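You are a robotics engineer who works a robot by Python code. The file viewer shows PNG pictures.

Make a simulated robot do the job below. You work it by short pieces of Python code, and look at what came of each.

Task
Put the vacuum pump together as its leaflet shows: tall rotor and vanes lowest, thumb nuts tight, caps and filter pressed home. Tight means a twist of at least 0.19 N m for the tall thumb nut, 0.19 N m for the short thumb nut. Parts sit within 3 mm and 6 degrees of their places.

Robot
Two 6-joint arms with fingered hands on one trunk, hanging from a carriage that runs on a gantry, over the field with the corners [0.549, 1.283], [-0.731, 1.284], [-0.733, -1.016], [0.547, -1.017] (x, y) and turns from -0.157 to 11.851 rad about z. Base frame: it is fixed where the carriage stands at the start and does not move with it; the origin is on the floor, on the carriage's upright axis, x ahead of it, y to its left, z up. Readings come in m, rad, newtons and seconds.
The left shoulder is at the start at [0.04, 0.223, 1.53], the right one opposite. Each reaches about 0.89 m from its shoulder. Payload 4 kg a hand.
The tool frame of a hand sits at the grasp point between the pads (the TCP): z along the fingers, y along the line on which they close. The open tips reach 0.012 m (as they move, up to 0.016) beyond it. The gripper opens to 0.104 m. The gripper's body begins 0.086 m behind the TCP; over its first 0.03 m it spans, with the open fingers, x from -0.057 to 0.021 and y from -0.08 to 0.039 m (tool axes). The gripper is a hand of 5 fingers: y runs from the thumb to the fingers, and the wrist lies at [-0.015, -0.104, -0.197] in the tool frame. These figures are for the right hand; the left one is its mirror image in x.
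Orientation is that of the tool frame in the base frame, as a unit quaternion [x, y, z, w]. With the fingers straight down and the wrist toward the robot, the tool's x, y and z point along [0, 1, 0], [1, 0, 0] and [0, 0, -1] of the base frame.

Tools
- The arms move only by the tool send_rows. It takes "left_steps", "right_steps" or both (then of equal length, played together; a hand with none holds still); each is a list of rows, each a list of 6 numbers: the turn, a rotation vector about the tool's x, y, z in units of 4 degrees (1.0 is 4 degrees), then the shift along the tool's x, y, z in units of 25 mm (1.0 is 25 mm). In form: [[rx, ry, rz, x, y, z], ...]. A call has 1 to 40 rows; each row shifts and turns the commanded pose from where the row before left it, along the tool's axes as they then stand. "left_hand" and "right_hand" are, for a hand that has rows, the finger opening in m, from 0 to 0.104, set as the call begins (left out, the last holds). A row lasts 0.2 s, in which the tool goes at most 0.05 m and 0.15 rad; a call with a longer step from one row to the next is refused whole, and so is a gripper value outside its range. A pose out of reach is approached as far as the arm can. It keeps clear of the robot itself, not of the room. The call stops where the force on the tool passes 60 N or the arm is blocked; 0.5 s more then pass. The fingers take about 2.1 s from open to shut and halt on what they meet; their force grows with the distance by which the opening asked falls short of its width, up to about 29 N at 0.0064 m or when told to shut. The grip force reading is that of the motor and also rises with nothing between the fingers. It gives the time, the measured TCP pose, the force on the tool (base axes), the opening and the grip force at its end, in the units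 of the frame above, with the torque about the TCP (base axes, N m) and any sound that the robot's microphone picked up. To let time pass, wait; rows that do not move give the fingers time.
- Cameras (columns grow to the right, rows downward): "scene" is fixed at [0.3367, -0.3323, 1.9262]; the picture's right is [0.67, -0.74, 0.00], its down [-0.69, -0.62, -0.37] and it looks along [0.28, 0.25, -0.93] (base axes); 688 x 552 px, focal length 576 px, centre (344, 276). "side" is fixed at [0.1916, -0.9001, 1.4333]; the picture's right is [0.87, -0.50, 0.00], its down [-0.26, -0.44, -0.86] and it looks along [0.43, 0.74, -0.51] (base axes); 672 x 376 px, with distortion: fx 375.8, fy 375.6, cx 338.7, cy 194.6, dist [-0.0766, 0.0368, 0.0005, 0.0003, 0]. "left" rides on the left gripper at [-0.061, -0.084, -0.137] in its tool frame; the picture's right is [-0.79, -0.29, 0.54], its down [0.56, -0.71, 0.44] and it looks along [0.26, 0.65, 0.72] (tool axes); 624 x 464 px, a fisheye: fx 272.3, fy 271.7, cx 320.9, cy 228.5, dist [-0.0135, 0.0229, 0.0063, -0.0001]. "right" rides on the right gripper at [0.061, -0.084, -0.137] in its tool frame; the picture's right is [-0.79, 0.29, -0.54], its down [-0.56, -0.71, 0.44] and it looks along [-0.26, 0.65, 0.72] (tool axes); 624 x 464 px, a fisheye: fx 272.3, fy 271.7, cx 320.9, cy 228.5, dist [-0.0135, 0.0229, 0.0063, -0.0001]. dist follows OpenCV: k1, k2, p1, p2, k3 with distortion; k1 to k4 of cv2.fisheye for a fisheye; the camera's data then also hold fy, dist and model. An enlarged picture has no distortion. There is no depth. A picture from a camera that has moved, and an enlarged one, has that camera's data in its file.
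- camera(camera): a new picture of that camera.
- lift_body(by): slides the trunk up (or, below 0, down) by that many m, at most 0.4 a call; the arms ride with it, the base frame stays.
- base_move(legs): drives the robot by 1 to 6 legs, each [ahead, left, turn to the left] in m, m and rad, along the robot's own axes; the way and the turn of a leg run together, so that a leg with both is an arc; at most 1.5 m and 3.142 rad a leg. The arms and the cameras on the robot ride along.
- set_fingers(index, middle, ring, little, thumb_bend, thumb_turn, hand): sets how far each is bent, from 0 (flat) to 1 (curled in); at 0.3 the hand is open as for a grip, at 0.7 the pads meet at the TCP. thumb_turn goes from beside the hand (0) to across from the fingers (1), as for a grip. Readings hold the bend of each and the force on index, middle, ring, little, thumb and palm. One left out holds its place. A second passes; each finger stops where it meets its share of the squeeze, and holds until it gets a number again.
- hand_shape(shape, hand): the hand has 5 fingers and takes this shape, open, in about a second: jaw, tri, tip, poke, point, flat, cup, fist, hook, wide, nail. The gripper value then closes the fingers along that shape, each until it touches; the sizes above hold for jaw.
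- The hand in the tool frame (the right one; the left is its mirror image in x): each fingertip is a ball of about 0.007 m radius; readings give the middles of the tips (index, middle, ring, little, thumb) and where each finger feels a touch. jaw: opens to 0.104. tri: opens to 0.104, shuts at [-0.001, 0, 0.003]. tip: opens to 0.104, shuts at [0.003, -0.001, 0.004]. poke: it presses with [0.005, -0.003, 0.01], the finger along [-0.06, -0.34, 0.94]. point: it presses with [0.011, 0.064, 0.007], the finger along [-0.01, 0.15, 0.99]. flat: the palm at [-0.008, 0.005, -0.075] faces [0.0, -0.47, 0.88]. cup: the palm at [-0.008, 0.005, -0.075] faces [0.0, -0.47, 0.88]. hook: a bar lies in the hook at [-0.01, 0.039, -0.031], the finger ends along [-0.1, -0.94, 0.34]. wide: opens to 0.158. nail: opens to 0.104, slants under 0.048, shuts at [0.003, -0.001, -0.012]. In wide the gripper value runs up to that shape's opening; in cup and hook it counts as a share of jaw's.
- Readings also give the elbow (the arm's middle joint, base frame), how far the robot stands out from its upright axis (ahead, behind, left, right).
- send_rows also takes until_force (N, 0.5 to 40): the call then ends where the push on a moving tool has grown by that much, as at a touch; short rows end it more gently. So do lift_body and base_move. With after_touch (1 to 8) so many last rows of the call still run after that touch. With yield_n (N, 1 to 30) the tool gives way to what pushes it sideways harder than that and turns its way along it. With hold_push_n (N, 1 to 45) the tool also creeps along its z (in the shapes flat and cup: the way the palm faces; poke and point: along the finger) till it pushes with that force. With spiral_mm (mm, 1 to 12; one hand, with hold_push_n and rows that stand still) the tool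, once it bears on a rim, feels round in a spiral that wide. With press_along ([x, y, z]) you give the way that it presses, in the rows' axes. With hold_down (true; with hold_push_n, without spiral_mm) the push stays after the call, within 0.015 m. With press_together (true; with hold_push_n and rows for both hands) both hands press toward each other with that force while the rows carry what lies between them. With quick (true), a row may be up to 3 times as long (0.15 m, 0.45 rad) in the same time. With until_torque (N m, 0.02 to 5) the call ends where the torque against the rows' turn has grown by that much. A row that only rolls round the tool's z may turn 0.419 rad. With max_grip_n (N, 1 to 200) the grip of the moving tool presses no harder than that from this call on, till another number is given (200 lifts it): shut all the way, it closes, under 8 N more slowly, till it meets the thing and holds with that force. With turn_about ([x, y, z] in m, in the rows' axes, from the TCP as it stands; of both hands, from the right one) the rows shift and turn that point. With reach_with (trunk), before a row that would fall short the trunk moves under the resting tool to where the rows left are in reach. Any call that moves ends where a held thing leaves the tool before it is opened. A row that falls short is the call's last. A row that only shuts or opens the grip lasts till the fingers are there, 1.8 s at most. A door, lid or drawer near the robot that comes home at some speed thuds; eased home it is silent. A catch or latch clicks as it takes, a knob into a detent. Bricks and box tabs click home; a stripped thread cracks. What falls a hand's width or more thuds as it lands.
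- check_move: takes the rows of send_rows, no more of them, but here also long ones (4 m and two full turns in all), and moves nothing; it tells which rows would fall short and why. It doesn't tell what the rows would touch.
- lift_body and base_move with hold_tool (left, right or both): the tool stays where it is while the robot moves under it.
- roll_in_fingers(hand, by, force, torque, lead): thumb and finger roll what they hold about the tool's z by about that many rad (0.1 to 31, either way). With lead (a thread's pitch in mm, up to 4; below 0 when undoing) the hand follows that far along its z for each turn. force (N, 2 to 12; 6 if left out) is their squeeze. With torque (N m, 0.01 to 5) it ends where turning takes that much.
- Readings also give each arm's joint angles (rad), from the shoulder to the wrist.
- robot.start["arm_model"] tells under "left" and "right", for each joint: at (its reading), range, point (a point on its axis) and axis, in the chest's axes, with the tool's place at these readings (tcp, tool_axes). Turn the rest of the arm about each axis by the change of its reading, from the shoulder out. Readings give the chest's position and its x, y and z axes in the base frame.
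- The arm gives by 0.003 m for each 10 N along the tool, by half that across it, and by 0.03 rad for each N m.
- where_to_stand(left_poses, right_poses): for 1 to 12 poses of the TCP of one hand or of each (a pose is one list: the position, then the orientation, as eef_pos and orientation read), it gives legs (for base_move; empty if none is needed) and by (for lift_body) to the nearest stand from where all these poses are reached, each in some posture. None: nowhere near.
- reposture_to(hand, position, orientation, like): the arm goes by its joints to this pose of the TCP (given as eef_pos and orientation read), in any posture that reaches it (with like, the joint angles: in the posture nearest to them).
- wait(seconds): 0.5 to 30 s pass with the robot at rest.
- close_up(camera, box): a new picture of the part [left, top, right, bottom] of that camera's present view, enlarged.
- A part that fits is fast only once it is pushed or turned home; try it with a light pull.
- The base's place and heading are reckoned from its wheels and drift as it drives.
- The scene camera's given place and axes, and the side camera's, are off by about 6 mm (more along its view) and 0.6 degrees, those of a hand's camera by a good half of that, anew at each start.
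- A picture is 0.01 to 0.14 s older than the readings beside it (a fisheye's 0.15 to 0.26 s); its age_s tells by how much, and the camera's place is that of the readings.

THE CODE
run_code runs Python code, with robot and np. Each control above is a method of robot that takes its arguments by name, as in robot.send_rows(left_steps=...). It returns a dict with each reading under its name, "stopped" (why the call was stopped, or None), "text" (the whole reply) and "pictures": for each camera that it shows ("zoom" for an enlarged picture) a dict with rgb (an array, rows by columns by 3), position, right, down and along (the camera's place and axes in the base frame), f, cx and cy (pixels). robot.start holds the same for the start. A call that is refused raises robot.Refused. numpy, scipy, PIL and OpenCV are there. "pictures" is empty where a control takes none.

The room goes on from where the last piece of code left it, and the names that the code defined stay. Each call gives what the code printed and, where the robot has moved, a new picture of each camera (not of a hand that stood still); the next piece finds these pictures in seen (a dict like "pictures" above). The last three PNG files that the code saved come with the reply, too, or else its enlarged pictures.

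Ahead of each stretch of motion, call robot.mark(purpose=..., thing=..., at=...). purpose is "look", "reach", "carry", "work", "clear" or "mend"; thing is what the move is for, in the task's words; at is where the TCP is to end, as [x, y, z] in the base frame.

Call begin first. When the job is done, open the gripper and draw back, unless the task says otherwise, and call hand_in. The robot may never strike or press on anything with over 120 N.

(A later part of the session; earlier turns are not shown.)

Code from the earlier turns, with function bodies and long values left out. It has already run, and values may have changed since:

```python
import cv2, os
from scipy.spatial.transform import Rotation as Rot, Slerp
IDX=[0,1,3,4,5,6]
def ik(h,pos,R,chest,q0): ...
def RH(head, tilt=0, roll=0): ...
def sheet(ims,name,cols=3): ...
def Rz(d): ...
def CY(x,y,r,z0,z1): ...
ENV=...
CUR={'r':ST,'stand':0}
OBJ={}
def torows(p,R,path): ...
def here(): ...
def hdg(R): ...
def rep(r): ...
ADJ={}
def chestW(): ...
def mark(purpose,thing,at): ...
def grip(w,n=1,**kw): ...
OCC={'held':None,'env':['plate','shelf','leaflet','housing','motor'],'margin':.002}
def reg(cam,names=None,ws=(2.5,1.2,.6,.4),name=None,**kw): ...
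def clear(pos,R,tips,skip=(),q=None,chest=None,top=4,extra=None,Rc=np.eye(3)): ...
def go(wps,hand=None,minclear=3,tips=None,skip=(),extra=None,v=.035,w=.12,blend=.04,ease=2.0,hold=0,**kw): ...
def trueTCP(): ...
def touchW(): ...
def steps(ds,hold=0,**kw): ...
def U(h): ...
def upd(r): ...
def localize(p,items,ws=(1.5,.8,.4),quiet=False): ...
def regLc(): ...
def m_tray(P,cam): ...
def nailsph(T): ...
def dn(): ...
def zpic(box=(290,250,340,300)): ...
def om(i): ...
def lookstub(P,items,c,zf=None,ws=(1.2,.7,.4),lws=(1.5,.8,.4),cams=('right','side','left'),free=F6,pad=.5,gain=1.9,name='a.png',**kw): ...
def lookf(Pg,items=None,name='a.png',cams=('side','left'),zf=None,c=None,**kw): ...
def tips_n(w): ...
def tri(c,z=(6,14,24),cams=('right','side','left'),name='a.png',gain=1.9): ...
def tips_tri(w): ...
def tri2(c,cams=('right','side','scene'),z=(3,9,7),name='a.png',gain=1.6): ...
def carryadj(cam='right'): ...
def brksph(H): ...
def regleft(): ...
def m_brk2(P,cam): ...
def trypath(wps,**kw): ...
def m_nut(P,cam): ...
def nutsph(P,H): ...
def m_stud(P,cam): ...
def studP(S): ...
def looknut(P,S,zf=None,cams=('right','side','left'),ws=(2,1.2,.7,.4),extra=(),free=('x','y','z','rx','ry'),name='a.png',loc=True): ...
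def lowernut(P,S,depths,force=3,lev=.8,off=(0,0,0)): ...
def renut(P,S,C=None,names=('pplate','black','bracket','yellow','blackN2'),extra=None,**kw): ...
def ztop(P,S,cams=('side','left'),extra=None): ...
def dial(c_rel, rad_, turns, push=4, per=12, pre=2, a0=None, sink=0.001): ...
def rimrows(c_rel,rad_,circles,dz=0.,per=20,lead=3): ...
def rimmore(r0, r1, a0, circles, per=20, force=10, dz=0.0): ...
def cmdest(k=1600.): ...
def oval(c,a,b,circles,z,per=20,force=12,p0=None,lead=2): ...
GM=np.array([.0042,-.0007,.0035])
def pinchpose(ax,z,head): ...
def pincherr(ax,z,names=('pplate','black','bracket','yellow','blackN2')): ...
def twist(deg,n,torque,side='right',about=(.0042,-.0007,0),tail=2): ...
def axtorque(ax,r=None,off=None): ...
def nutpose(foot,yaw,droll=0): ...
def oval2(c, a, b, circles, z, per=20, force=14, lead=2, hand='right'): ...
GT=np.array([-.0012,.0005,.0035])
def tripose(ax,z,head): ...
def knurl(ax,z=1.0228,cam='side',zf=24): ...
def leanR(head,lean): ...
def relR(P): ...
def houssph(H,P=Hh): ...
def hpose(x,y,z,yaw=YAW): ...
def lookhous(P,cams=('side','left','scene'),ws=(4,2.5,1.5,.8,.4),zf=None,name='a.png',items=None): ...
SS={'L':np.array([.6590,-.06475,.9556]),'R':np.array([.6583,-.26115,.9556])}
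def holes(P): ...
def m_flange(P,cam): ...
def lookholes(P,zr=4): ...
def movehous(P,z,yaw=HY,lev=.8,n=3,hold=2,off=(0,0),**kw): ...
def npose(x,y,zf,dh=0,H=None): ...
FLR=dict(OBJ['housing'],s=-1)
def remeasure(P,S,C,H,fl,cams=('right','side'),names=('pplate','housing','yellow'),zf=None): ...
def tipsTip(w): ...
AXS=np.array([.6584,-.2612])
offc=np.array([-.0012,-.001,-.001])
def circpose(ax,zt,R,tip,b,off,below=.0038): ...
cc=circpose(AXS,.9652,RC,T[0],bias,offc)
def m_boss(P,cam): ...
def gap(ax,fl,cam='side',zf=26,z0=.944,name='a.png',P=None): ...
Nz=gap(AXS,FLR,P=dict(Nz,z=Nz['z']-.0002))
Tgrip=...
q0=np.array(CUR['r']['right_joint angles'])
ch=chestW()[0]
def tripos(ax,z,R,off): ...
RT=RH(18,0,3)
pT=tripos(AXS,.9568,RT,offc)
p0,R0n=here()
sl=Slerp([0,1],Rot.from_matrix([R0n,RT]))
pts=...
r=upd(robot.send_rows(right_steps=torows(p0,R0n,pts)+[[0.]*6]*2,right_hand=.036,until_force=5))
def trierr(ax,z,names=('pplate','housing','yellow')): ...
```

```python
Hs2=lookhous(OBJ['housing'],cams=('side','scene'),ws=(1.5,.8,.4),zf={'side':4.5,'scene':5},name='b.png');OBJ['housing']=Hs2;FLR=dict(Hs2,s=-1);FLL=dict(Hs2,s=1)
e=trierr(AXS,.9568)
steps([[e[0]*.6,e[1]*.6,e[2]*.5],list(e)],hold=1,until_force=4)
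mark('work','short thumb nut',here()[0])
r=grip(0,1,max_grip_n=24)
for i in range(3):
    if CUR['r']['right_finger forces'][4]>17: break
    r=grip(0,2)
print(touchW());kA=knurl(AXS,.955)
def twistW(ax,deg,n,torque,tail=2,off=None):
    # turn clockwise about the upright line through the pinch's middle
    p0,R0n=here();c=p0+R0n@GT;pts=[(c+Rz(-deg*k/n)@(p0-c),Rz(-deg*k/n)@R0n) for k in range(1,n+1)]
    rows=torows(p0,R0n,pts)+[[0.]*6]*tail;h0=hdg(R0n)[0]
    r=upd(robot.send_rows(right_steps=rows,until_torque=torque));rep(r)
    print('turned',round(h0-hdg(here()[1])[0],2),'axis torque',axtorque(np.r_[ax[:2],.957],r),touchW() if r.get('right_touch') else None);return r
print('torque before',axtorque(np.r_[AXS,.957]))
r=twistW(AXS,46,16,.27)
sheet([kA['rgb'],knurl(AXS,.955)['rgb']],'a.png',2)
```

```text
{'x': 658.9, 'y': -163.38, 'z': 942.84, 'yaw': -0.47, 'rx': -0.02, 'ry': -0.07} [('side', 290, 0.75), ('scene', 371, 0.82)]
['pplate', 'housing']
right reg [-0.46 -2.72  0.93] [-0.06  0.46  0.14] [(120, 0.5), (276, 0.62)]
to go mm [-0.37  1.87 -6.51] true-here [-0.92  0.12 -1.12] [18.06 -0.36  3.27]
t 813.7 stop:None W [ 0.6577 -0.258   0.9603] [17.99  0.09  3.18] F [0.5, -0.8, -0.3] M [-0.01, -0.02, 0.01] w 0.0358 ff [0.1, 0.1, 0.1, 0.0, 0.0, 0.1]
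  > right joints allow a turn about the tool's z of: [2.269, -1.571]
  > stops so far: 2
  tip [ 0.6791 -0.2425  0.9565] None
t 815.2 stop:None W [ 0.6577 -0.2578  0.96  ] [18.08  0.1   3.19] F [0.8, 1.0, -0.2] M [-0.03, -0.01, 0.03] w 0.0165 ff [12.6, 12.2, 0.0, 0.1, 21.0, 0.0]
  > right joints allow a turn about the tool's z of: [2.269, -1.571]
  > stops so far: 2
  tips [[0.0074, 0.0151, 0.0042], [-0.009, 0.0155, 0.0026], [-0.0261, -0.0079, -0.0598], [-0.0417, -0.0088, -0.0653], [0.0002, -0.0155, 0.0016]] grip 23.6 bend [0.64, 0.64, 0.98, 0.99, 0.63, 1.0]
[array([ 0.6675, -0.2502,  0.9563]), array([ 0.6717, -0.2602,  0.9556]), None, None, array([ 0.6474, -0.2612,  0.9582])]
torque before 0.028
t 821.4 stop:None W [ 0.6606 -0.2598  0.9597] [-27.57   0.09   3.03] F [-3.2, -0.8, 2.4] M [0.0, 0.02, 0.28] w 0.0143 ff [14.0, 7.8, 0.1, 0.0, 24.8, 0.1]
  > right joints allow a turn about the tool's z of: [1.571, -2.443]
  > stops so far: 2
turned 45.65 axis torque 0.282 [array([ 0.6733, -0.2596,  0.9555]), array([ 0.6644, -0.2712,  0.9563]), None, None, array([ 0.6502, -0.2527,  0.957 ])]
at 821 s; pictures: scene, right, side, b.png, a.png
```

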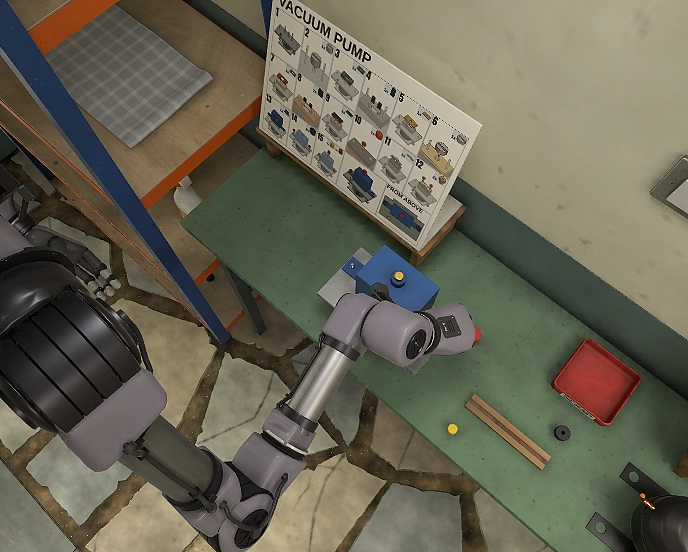

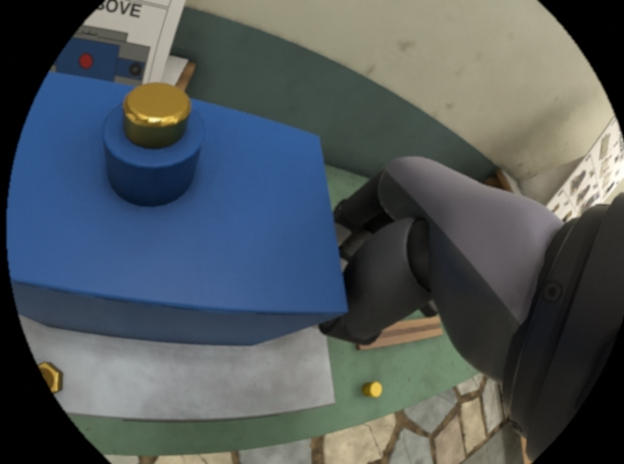

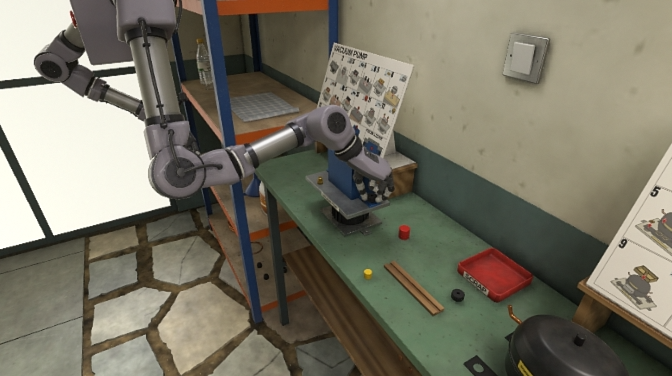

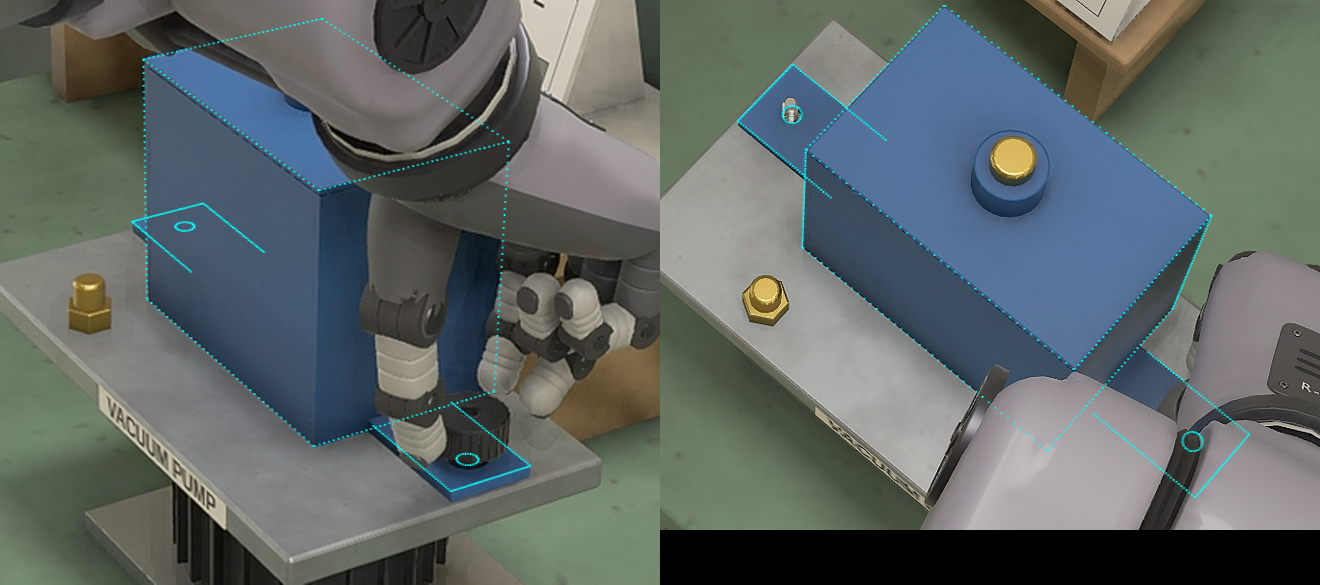

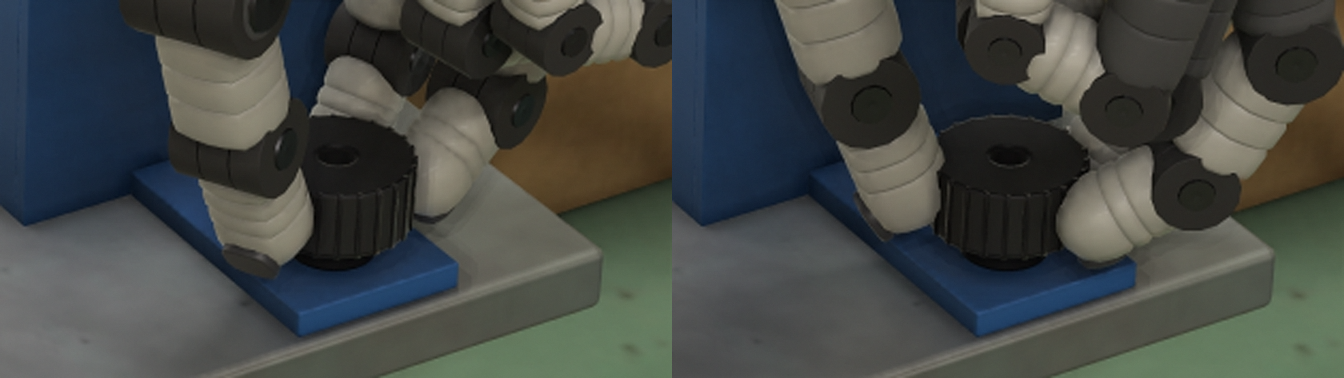

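```python
tq=[]
for i in range(3):
    r=upd(robot.wait(seconds=.5));tq.append(axtorque(np.r_[AXS,.957],r))
print(tq,r['right_wrist_force'],r['right_moment'],r['right_finger forces'],[k for k in r if 'mean' in k])
Hs3=lookhous(OBJ['housing'],cams=('side','scene'),ws=(1.5,.8,.4),zf={'side':4.5,'scene':5},name='b.png')
Nz=gap(AXS,dict(Hs3,s=-1),P=dict(Nz,z=.961))
p,R=here();print(clear(p+offc,R,np.array(r['right_fingertips']),('nutR','sR')))
tri([.63,-.225,1.01],z=(2,9,9),cams=('right','side','left'),name='c.png')
```

```text
[0.242, 0.201, 0.181] [-3.3, -1.9, 2.9] [0.03, 0.01, 0.18] [14.4, 7.1, 0.0, 0.0, 23.8, 0.0] ['left_mean force', 'right_mean force']
{'x': 659.52, 'y': -163.9, 'z': 942.85, 'yaw': -0.28, 'rx': 0.11, 'ry': -0.25} [('side', 213, 0.78), ('scene', 278, 0.85)]
side local shift mm [-0.62  0.26] 98 0.83
{'x': 658.57, 'z': 960.52} [('side', 103, 0.69)]
{'z': 942.49} [('side', 25, 1.0)]
top-flange 17.67 boss-flange -0.36
[(5.6, 'flange', 'i'), (9.7, 'plate', 'i'), (9.8, 'housing', 't'), (43.3, 'neck', 'cam')]
at 823 s; pictures: scene, side, b.png, a.png, c.png
```

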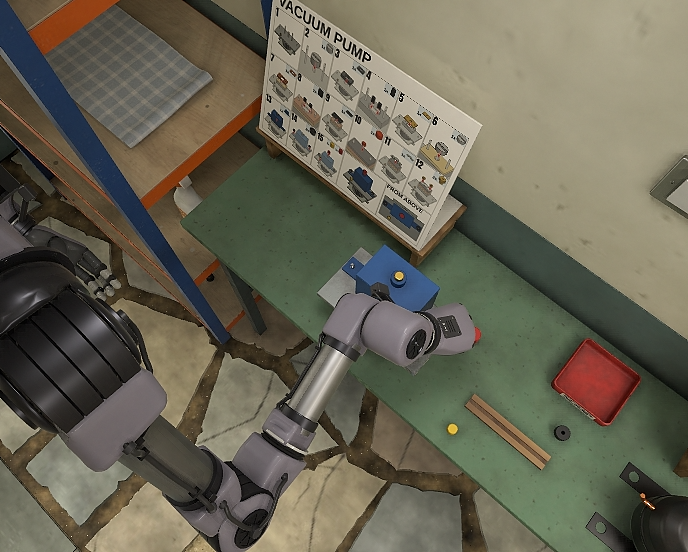

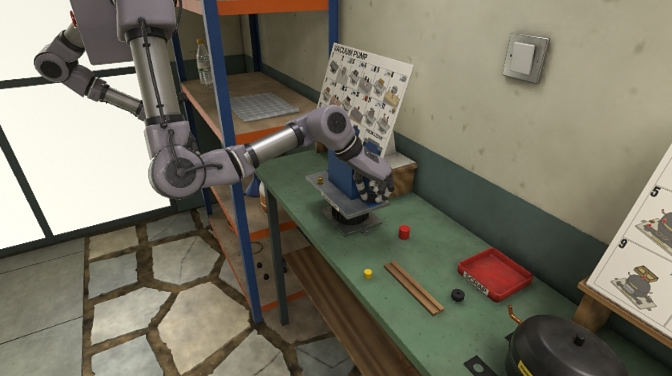

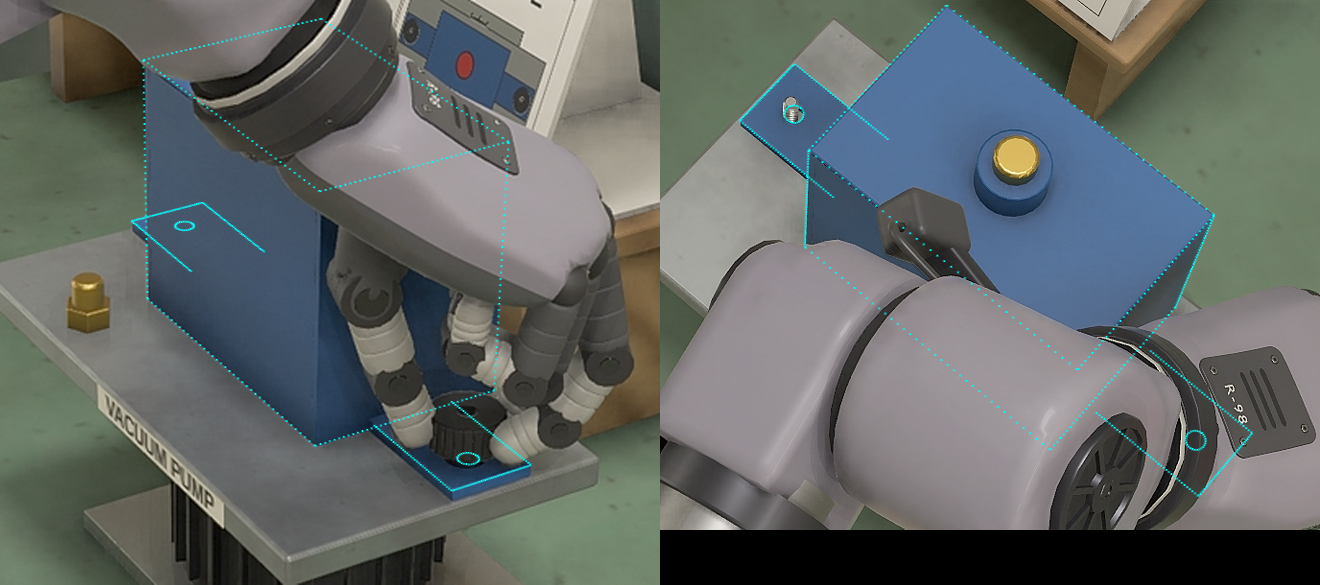

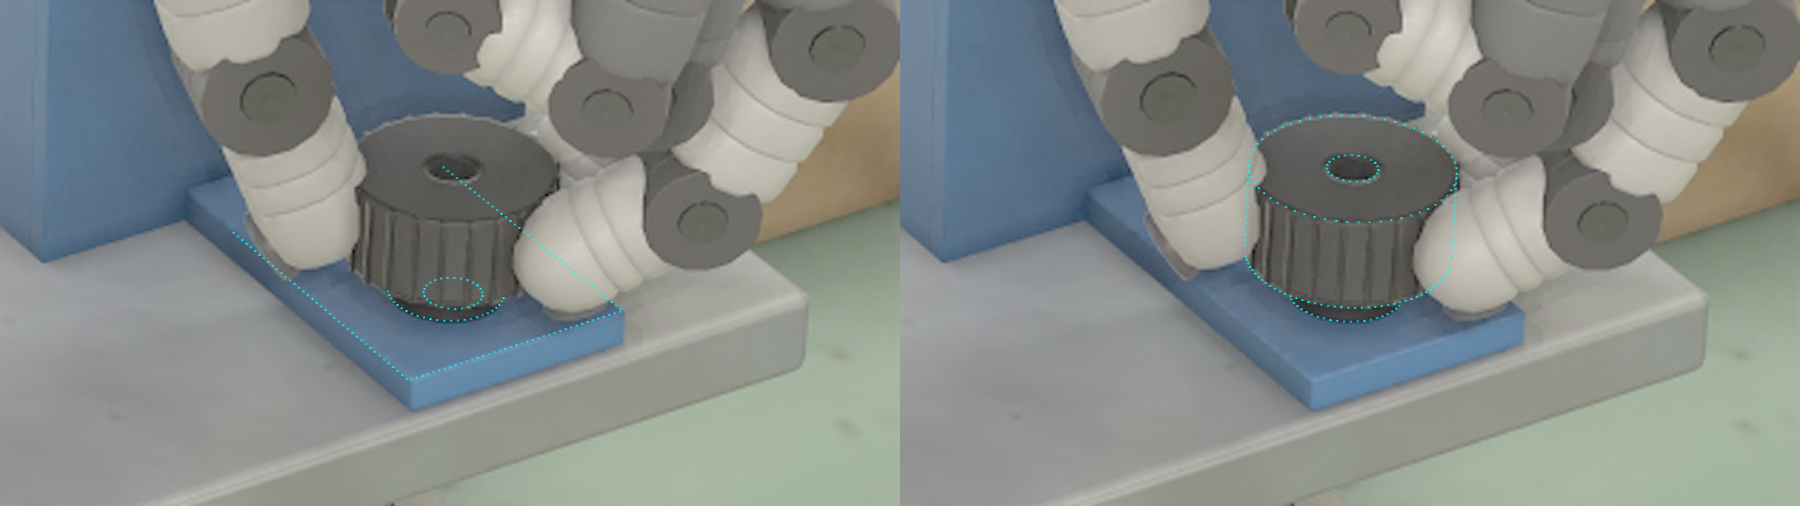

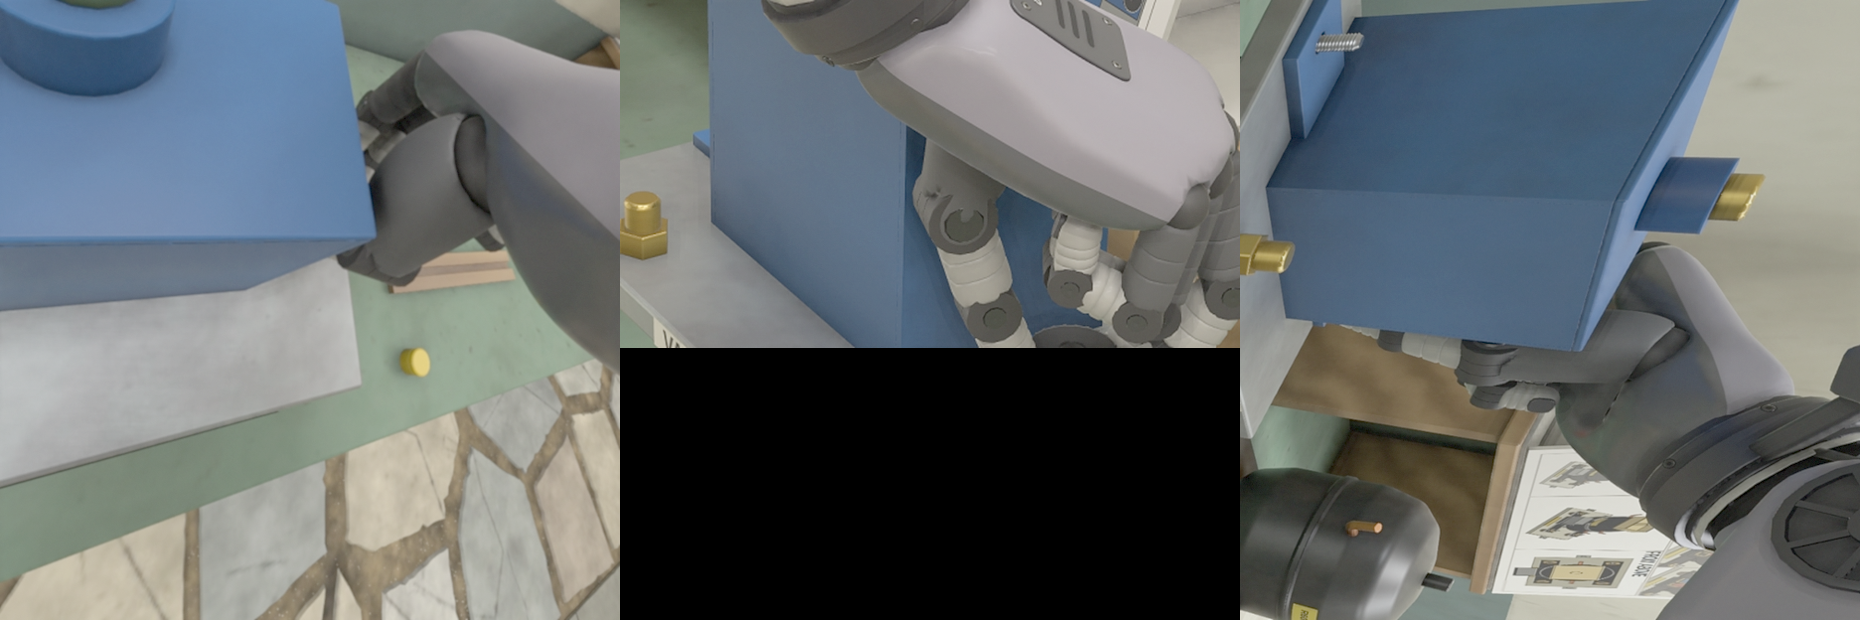

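```python
OBJ['housing']=Hs3;FLR=dict(Hs3,s=-1);FLL=dict(Hs3,s=1)
grip(.033,1,max_grip_n=200)
RT=RH(12,0,3);pT=tripos(AXS,.9568,RT,np.array([-.001,-.0008,-.001]));p0,R0n=here();print((pT+RT@GT-p0-R0n@GT)*1000)
c0=p0+R0n@GT;c1=pT+RT@GT;sl=Slerp([0,1],Rot.from_matrix([R0n,RT]))
pts=[(c0+(c1-c0)*a-sl(a).as_matrix()@GT,sl(a).as_matrix()) for a in(.12,.31,.5,.69,.88,1)]
r=upd(robot.send_rows(right_steps=torows(p0,R0n,pts)+[[0.]*6]));rep(r)
r=grip(0,1,max_grip_n=25)
for i in range(3):
    if CUR['r']['right_finger forces'][4]>17: break
    r=grip(0,2)
kA=knurl(AXS,.955,zf=30);print('torque before',axtorque(np.r_[AXS,.957]))
r=twistW(AXS,39,14,.28);kB=knurl(AXS,.955,zf=30)
tq=[axtorque(np.r_[AXS,.957],upd(robot.wait(seconds=.5))) for i in range(2)];print(tq)
sheet([kA['rgb'],kB['rgb']],'a.png',2)
```

```text
t 825.4 stop:None W [ 0.661 -0.26   0.96 ] [-27.41   0.04   2.93] F [0.3, -0.5, 0.5] M [0.0, 0.03, 0.0] w 0.0324 ff [0.0, 0.1, 0.0, 0.1, 0.1, 0.1]
  > right joints allow a turn about the tool's z of: [1.571, -2.443]
  > stops so far: 2
  tips [[0.0076, 0.0244, 0.0038], [-0.0097, 0.0239, 0.0043], [-0.0262, -0.0071, -0.0556], [-0.0422, -0.0098, -0.0633], [-0.0001, -0.0255, 0.0025]] grip 0.1 bend [0.57, 0.57, 0.95, 0.97, 0.57, 1.0]
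[-1.6028  0.7242  1.3564]
t 827.1 stop:None W [ 0.659  -0.2562  0.963 ] [11.29  0.05  3.01] F [1.0, 0.0, 0.0] M [0.02, -0.05, -0.01] w 0.0323 ff [0.0, 0.0, 0.0, 0.0, 0.0, 0.1]
  > right joints allow a turn about the tool's z of: [2.094, -1.745]
  > stops so far: 2
t 828.6 stop:None W [ 0.6587 -0.256   0.9626] [11.13  0.23  3.15] F [0.5, 1.6, -0.3] M [0.0, -0.03, -0.09] w 0.0153 ff [12.1, 11.8, 0.0, 0.0, 22.2, 0.0]
  > right joints allow a turn about the tool's z of: [2.094, -1.745]
  > stops so far: 2
  tips [[0.0077, 0.014, 0.0041], [-0.011, 0.0151, 0.0048], [-0.0261, -0.0075, -0.0612], [-0.042, -0.0083, -0.0667], [-0.0003, -0.017, 0.0031]] grip 25.0 bend [0.64, 0.64, 0.99, 1.0, 0.62, 1.0]
torque before -0.091
t 832.2 stop:stopped in row 10 (right hand): the torque grew by the amount asked; the commanded pose is now the measured one W [ 0.66   -0.2539  0.9617] [-13.17   0.41   3.47] F [2.8, 3.8, 0.5] M [0.0, -0.02, 0.22] w 0.0148 ff [11.9, 14.6, 0.1, 0.0, 22.0, 0.0]
  > right joints allow a turn about the tool's z of: [1.745, -2.094]
  > stops so far: 2
  > stopped in row 10 (right hand): the torque grew by the amount asked; the commanded pose is now the measured one
turned 24.29 axis torque 0.202 [array([ 0.6696, -0.2525,  0.9593]), array([ 0.6694, -0.2657,  0.9576]), None, None, array([ 0.649 , -0.2519,  0.9594])]
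[0.177, 0.212]
at 833 s; pictures: scene, right, side, a.png
```

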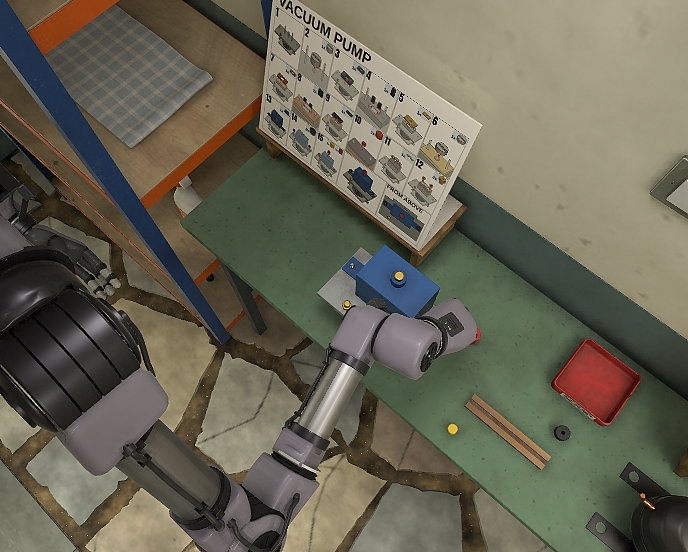

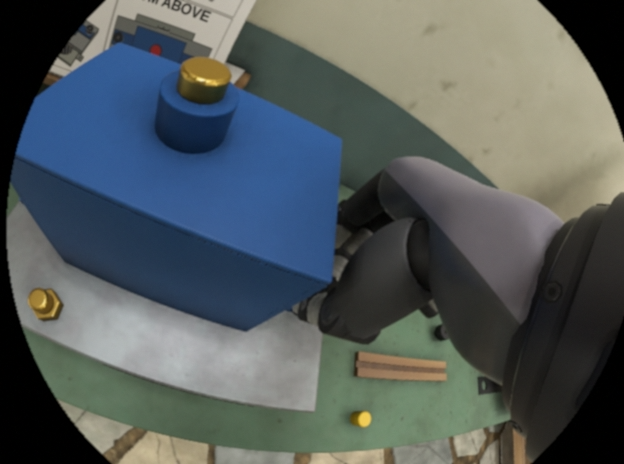

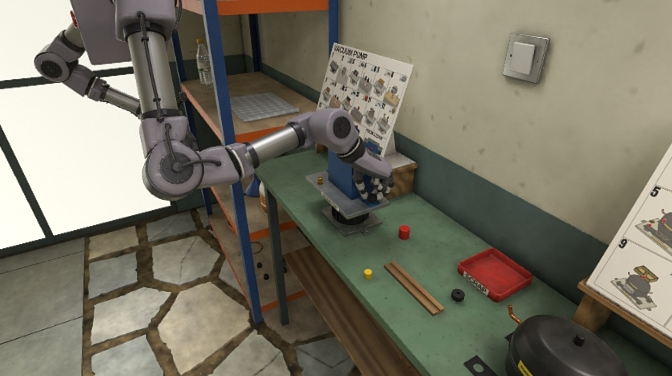

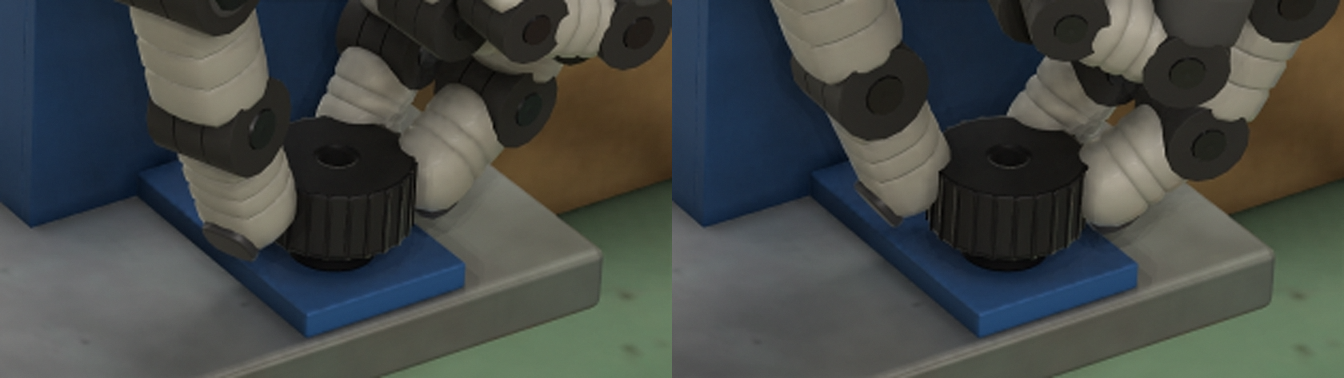

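```python
r=twistW(AXS,14,7,.10);kC=knurl(AXS,.955,zf=30)
tq=[axtorque(np.r_[AXS,.957],upd(robot.wait(seconds=.5))) for i in range(2)];print(tq)
def strip(k):
    a=k['rgb'][185:245,275:400];return cv2.resize((255*(a/255.)**(1/2.5)).astype(np.uint8),None,fx=6,fy=3,interpolation=cv2.INTER_CUBIC)
sheet([strip(kA),strip(kB),strip(kC)],'a.png',1)
```

```text
t 839.0 stop:stopped in row 5 (right hand): the torque grew by the amount asked; the commanded pose is now the measured one W [ 0.6622 -0.2526  0.9626] [-20.47   0.74   3.67] F [1.8, 3.6, 0.6] M [0.01, -0.02, 0.21] w 0.0143 ff [9.5, 16.6, 0.0, 0.0, 24.2, 0.0]
  > right joints allow a turn about the tool's z of: [1.571, -2.269]
  > stops so far: 2
  > stopped in row 5 (right hand): the torque grew by the amount asked; the commanded pose is now the measured one
turned 7.3 axis torque 0.205 [array([ 0.6707, -0.2516,  0.96  ]), array([ 0.6704, -0.2655,  0.9578]), None, None, array([ 0.6503, -0.2499,  0.9601])]
[0.217, 0.23]
at 840 s; pictures: scene, right, side, a.png
```

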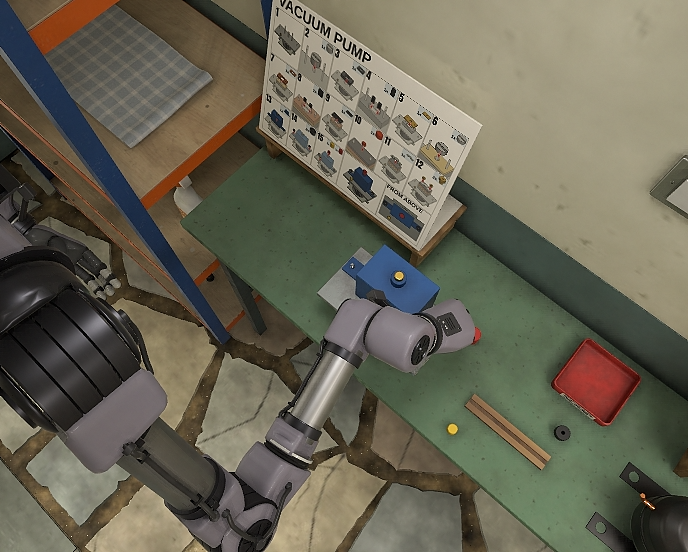

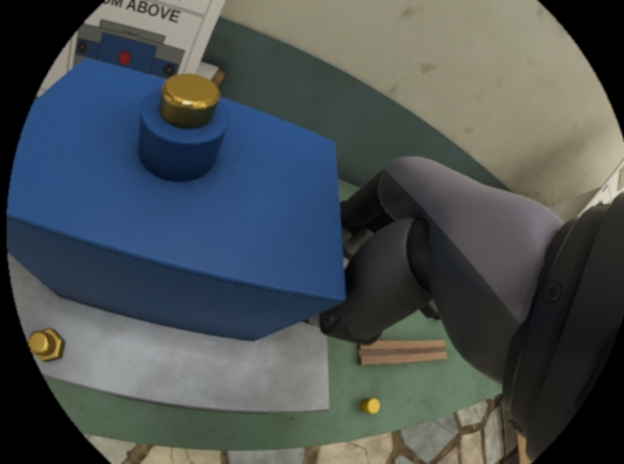

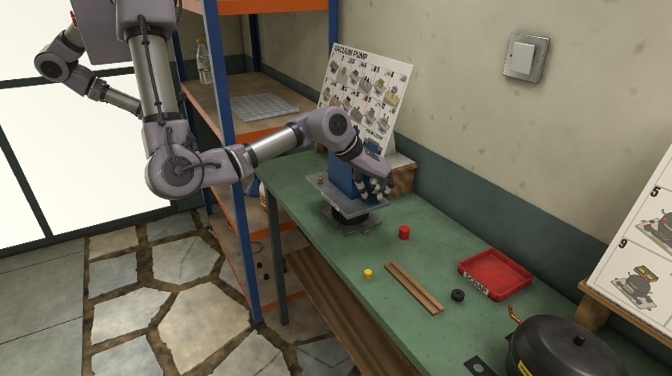

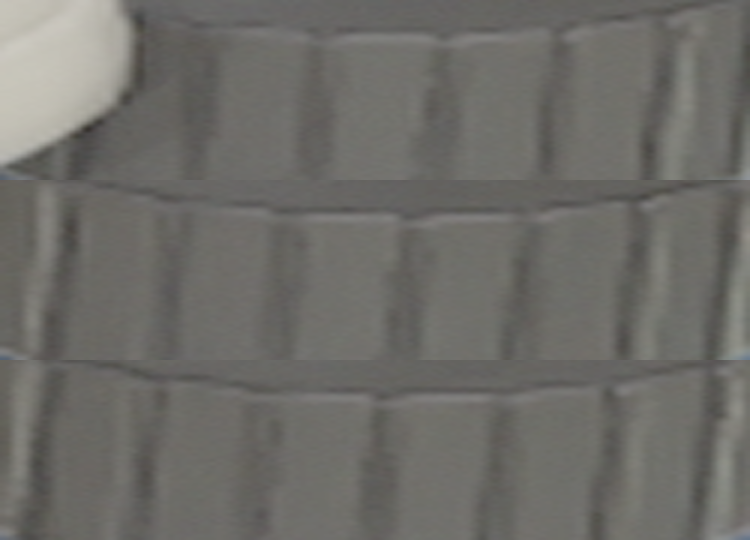

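```python
def restroke(ax,z,R1,off,opening=.033,force=25):
    grip(opening,1,max_grip_n=200)
    pT=tripos(ax,z,R1,off);p0,R0n=here();c0=p0+R0n@GT;c1=pT+R1@GT;sl=Slerp([0,1],Rot.from_matrix([R0n,R1]))
    n=int(np.ceil(Rot.from_matrix(R1@R0n.T).magnitude()/.115));s=(1-np.cos(np.pi*np.arange(1,n+1)/n))/8+np.arange(1,n+1)/n*.75
    pts=[(c0+(c1-c0)*a-sl(min(a,1)).as_matrix()@GT,sl(min(a,1)).as_matrix()) for a in s]
    r=upd(robot.send_rows(right_steps=torows(p0,R0n,pts)+[[0.]*6]));rep(r)
    d=(pT-here()[0])*1000;print('left to go',d)
    steps([list(d*.8)],hold=1,right_hand=0.,max_grip_n=force)
    for i in range(3):
        if CUR['r']['right_finger forces'][4]>17: break
        grip(0,2)
    t0=axtorque(np.r_[ax[:2],z]);print('torque before',t0);return t0
t0=restroke(AXS,.9558,RH(17,0,3),np.array([-.001,-.0012,-.001]))
kA=knurl(AXS,.955,zf=30)
r=twistW(AXS,43,15,.32-min(max(t0,-.08),.05)*.7);kB=knurl(AXS,.955,zf=30)
tq=[axtorque(np.r_[AXS,.957],upd(robot.wait(seconds=.5))) for i in range(2)];print(tq)
sheet([strip(kA),strip(kB),kB['rgb']],'a.png',1)
```

```text
t 845.7 stop:None W [ 0.6596 -0.2555  0.961 ] [-20.72   0.5    3.55] F [-0.6, -0.5, -0.3] M [0.02, 0.0, 0.03] w 0.0339 ff [0.0, 0.0, 0.0, 0.0, 0.0, 0.1]
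  > right joints allow a turn about the tool's z of: [1.571, -2.269]
  > stops so far: 2
  tips [[0.0074, 0.0248, 0.0036], [-0.0109, 0.0241, 0.0043], [-0.027, -0.0069, -0.0562], [-0.0413, -0.0097, -0.0632], [-0.0003, -0.0252, 0.0031]] grip 0.0 bend [0.58, 0.57, 0.95, 0.97, 0.57, 1.0]
t 847.6 stop:None W [ 0.6591 -0.2582  0.9625] [17.25  0.12  2.93] F [-0.4, 0.0, -0.4] M [0.01, -0.02, -0.03] w 0.0326 ff [0.1, 0.0, 0.0, 0.0, 0.0, 0.0]
  > right joints allow a turn about the tool's z of: [2.269, -1.571]
  > stops so far: 2
left to go [-0.501  -0.9872 -2.142 ]
t 848.5 stop:None W [ 0.6604 -0.2588  0.9614] [17.09  0.11  2.93] F [1.3, 0.2, -0.3] M [0.01, 0.01, -0.01] w 0.0174 ff [2.3, 1.7, 0.0, 0.0, 2.9, 0.0]
  > right joints allow a turn about the tool's z of: [2.269, -1.571]
  > stops so far: 2
  tip [ 0.6745 -0.2464  0.9565] [array([ 0.6708, -0.2515,  0.9572]), array([ 0.6731, -0.2611,  0.9561]), None, None, array([ 0.6485, -0.2622,  0.9581])]
t 849.4 stop:None W [ 0.6585 -0.2578  0.959 ] [17.1   0.02  2.87] F [-1.1, 0.7, -0.3] M [0.02, 0.05, 0.01] w 0.0155 ff [11.8, 9.0, 0.0, 0.0, 19.0, 0.0]
  > right joints allow a turn about the tool's z of: [2.269, -1.571]
  > stops so far: 2
  tips [[0.0073, 0.0151, 0.0036], [-0.0104, 0.0148, 0.0029], [-0.0273, -0.0059, -0.0639], [-0.0415, -0.007, -0.0688], [-0.0001, -0.0162, 0.0035]] grip 22.1 bend [0.63, 0.64, 1.0, 1.0, 0.64, 1.0]
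torque before 0.012
t 853.1 stop:stopped in row 10 (right hand): the torque grew by the amount asked; the commanded pose is now the measured one W [ 0.6584 -0.2609  0.9595] [-8.67 -0.3   2.82] F [-2.3, -2.9, 0.0] M [0.02, 0.01, 0.3] w 0.0136 ff [16.2, 8.3, 0.1, 0.1, 27.7, 0.0]
  > right joints allow a turn about the tool's z of: [1.92, -2.094]
  > stops so far: 2
  > stopped in row 10 (right hand): the torque grew by the amount asked; the commanded pose is now the measured one
turned 25.76 axis torque 0.303 [array([ 0.6706, -0.2583,  0.9558]), array([ 0.666 , -0.2699,  0.9554]), None, None, array([ 0.6468, -0.2592,  0.9567])]
[0.333, 0.324]
at 854 s; pictures: scene, right, side, a.png
```

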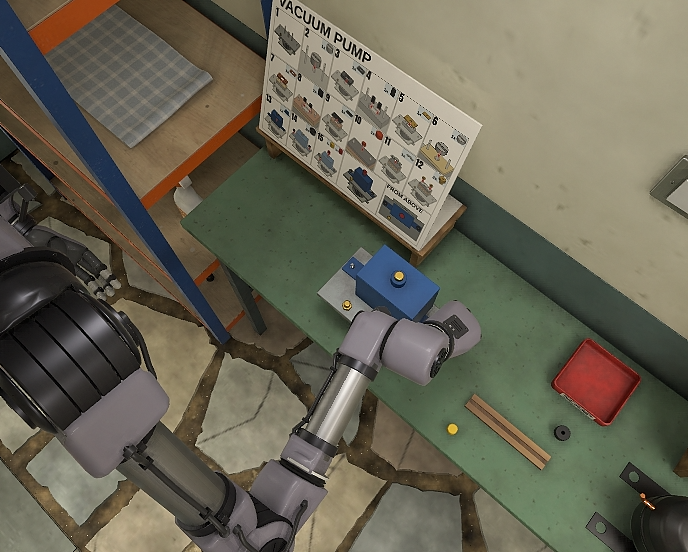

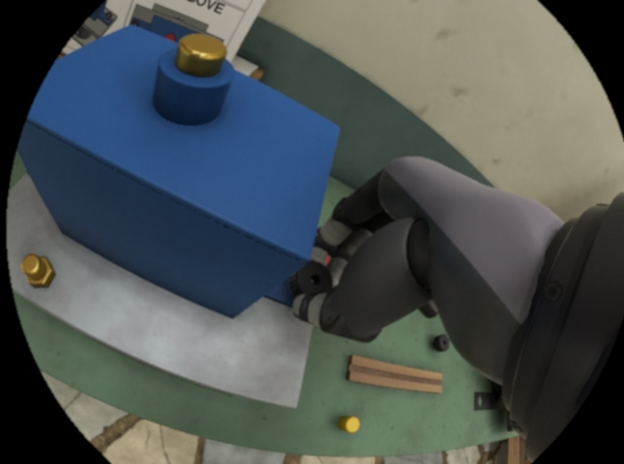

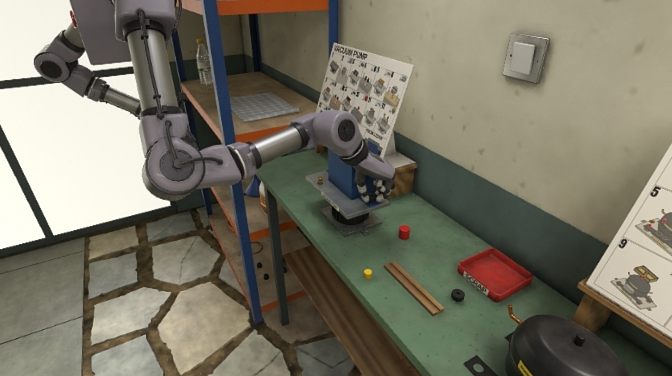

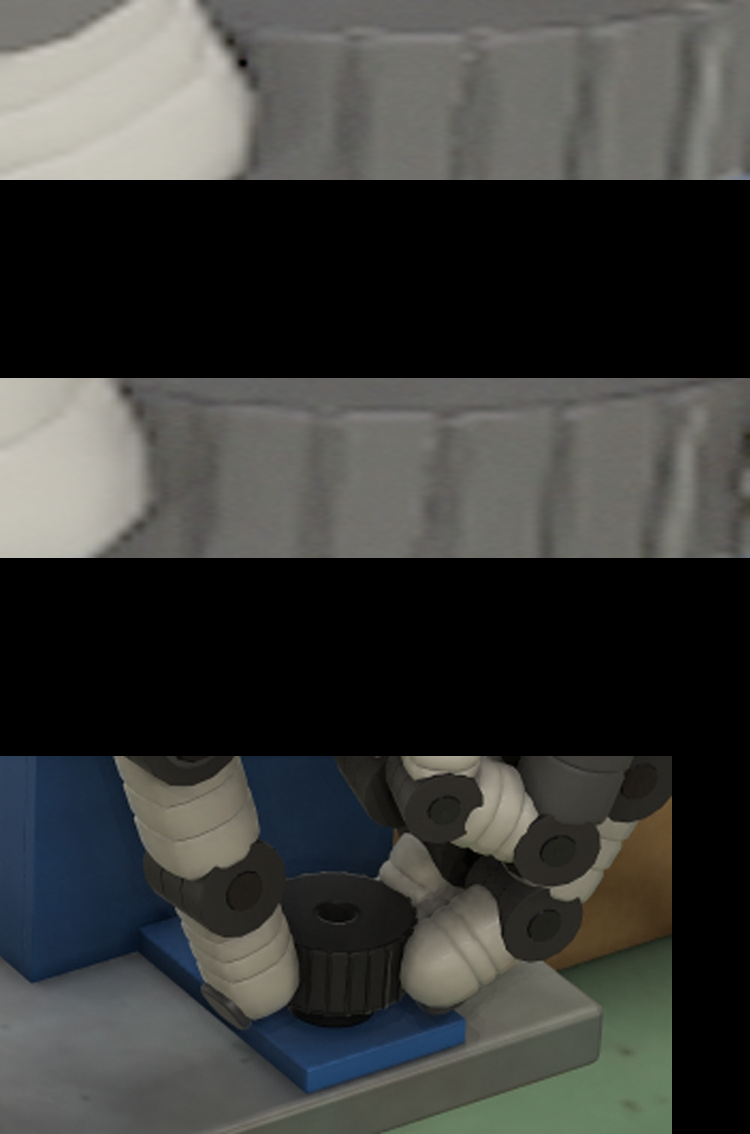

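```python
SL=SS['L'];q0=np.array(CUR['r']['right_joint angles']);ch=chestW()[0]
def ikb(p,R,q=None):
    q=q0.copy() if q is None else q;p0,R0n=here();sl=Slerp([0,1],Rot.from_matrix([R0n,R]))
    for a in np.linspace(.15,1,6): q,e=ik('right',p0+(p-p0)*a,sl(a).as_matrix(),ch,q)
    return q,e
print('pinch, nut top .9654')
for head in(15,30,45,60,75):
  for tilt in(0,-5):
    for roll in(-8,-16,-24,-30):
        R=RH(head,tilt,roll);p=np.r_[SL[:2],.9611]-R@GM;q,e=ikb(p,R);c=clear(p,R,tipsTip(.04),('sL',),q,ch,2)
        print(head,tilt,roll,'e%.3f'%e,np.round(q[IDX],2),c)
```

```text
pinch, nut top .9654
15 0 -8 e0.000 [-0.1  -0.19  2.06 -0.09 -1.3  -0.4 ] [(-11.2, 'housing', 'l'), (12.2, 'flange', 'i')]
15 0 -16 e0.000 [-0.12 -0.3   2.03 -0.28 -1.2  -0.5 ] [(-3.6, 'housing', 'l'), (11.9, 'flange', 'i')]
15 0 -24 e0.000 [-0.15 -0.4   1.99 -0.46 -1.06 -0.56] [(4.7, 'housing', 'l'), (11.5, 'flange', 'i')]
15 0 -30 e0.011 [-0.17 -0.4   1.96 -0.52 -0.98 -0.57] [(11.2, 'housing', 'l'), (11.3, 'flange', 'i')]
15 -5 -8 e0.000 [-0.04 -0.2   2.02 -0.14 -1.4  -0.4 ] [(-10.0, 'housing', 'l'), (10.1, 'flange', 'i')]
15 -5 -16 e0.000 [-0.07 -0.31  2.   -0.32 -1.3  -0.5 ] [(-2.2, 'housing', 'l'), (9.7, 'flange', 'i')]
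15 -5 -24 e0.000 [-0.1  -0.4   1.96 -0.5  -1.16 -0.57] [(6.1, 'housing', 'l'), (9.4, 'flange', 'i')]
15 -5 -30 e0.011 [-0.11 -0.4   1.93 -0.55 -1.09 -0.59] [(9.2, 'flange', 'i'), (10.7, 'plate', 'i')]
30 0 -8 e0.000 [-0.09 -0.07  2.08  0.16 -1.37 -0.58] [(-7.9, 'housing', 'l'), (11.0, 'flange', 'i')]
30 0 -16 e0.000 [-0.12 -0.19  2.08 -0.02 -1.28 -0.71] [(-1.0, 'housing', 'l'), (10.6, 'flange', 'i')]
30 0 -24 e0.000 [-0.16 -0.29  2.07 -0.17 -1.15 -0.82] [(6.3, 'housing', 'l'), (10.2, 'flange', 'i')]
30 0 -30 e0.000 [-0.2  -0.36  2.05 -0.28 -1.02 -0.89] [(10.0, 'flange', 'i'), (12.2, 'housing', 'l')]
30 -5 -8 e0.000 [-0.03 -0.11  2.04  0.08 -1.47 -0.6 ] [(-5.5, 'housing', 'l'), (8.8, 'flange', 'i')]
30 -5 -16 e0.000 [-0.07 -0.22  2.05 -0.1  -1.37 -0.72] [(1.5, 'housing', 'l'), (8.3, 'flange', 'i')]
30 -5 -24 e0.000 [-0.11 -0.32  2.04 -0.25 -1.23 -0.83] [(8.0, 'flange', 'i'), (9.1, 'housing', 'l')]
30 -5 -30 e0.000 [-0.15 -0.39  2.02 -0.35 -1.1  -0.9 ] [(7.7, 'flange', 'i'), (10.7, 'plate', 'i')]
45 0 -8 e0.000 [-0.06  0.04  2.07  0.39 -1.45 -0.75] [(-3.5, 'housing', 'l'), (11.5, 'flange', 'i')]
45 0 -16 e0.000 [-0.11 -0.05  2.1   0.24 -1.36 -0.87] [(3.3, 'housing', 'l'), (11.0, 'flange', 'i')]
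45 0 -24 e0.000 [-0.16 -0.15  2.12  0.11 -1.24 -1.  ] [(6.6, 'housing', 't'), (10.5, 'flange', 'i')]
45 0 -30 e0.000 [-0.2  -0.22  2.12  0.03 -1.14 -1.1 ] [(8.0, 'housing', 't'), (10.2, 'flange', 'i')]
45 -5 -8 e0.000 [-0.01 -0.02  2.04  0.29 -1.54 -0.78] [(0.6, 'housing', 'l'), (9.3, 'flange', 'i')]
45 -5 -16 e0.000 [-0.06 -0.11  2.07  0.13 -1.45 -0.91] [(6.0, 'housing', 't'), (8.8, 'flange', 'i')]
45 -5 -24 e0.000 [-0.12 -0.2   2.09  0.   -1.32 -1.04] [(8.0, 'housing', 't'), (8.3, 'flange', 'i')]
45 -5 -30 e0.000 [-0.16 -0.27  2.09 -0.07 -1.2  -1.13] [(8.0, 'flange', 'i'), (8.3, 'housing', 't')]
60 0 -8 e0.000 [-0.01  0.14  2.04  0.6  -1.53 -0.93] [(-6.5, 'housing', 't'), (12.6, 'flange', 't')]
60 0 -16 e0.000 [-0.08  0.07  2.09  0.49 -1.44 -1.03] [(-2.9, 'housing', 't'), (12.7, 'flange', 'i')]
60 0 -24 e0.000 [-0.14  0.01  2.13  0.38 -1.33 -1.15] [(-0.2, 'housing', 't'), (12.2, 'flange', 'i')]
60 0 -30 e0.000 [-0.19 -0.05  2.15  0.32 -1.23 -1.24] [(0.9, 'housing', 't'), (11.9, 'flange', 'i')]
60 -5 -8 e0.000 [ 0.03  0.06  2.02  0.47 -1.62 -0.96] [(-2.4, 'housing', 't'), (11.1, 'flange', 'i')]
60 -5 -16 e0.000 [-0.04 -0.    2.07  0.36 -1.53 -1.08] [(0.1, 'housing', 't'), (10.6, 'flange', 'i')]
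60 -5 -24 e0.000 [-0.1  -0.07  2.11  0.26 -1.41 -1.2 ] [(1.5, 'housing', 't'), (10.2, 'flange', 'i')]
60 -5 -30 e0.000 [-0.16 -0.12  2.13  0.2  -1.31 -1.29] [(2.5, 'housing', 't'), (9.8, 'flange', 'i')]
75 0 -8 e0.000 [ 0.05  0.19  1.98  0.77 -1.64 -1.13] [(-11.6, 'housing', 't'), (12.6, 'flange', 't')]
75 0 -16 e0.000 [-0.03  0.17  2.05  0.7  -1.53 -1.21] [(-9.7, 'housing', 't'), (13.2, 'flange', 't')]
75 0 -24 e0.000 [-0.11  0.14  2.11  0.64 -1.41 -1.3 ] [(-7.9, 'housing', 't'), (13.3, 'flange', 'i')]
75 0 -30 e0.000 [-0.17  0.12  2.14  0.6  -1.3  -1.38] [(-6.6, 'housing', 't'), (13.1, 'flange', 'i')]
75 -5 -8 e0.000 [ 0.08  0.11  1.97  0.62 -1.72 -1.16] [(-7.0, 'housing', 't'), (12.2, 'flange', 'i')]
75 -5 -16 e0.000 [ 0.    0.08  2.04  0.55 -1.61 -1.25] [(-5.2, 'housing', 't'), (11.8, 'flange', 'i')]
75 -5 -24 e0.000 [-0.08  0.06  2.1   0.5  -1.49 -1.35] [(-3.6, 'housing', 't'), (11.4, 'flange', 'i')]
75 -5 -30 e0.000 [-0.14  0.04  2.13  0.47 -1.39 -1.43] [(-2.6, 'housing', 't'), (11.1, 'flange', 'i')]
at 854 s; pictures: none, as the robot has not moved
```

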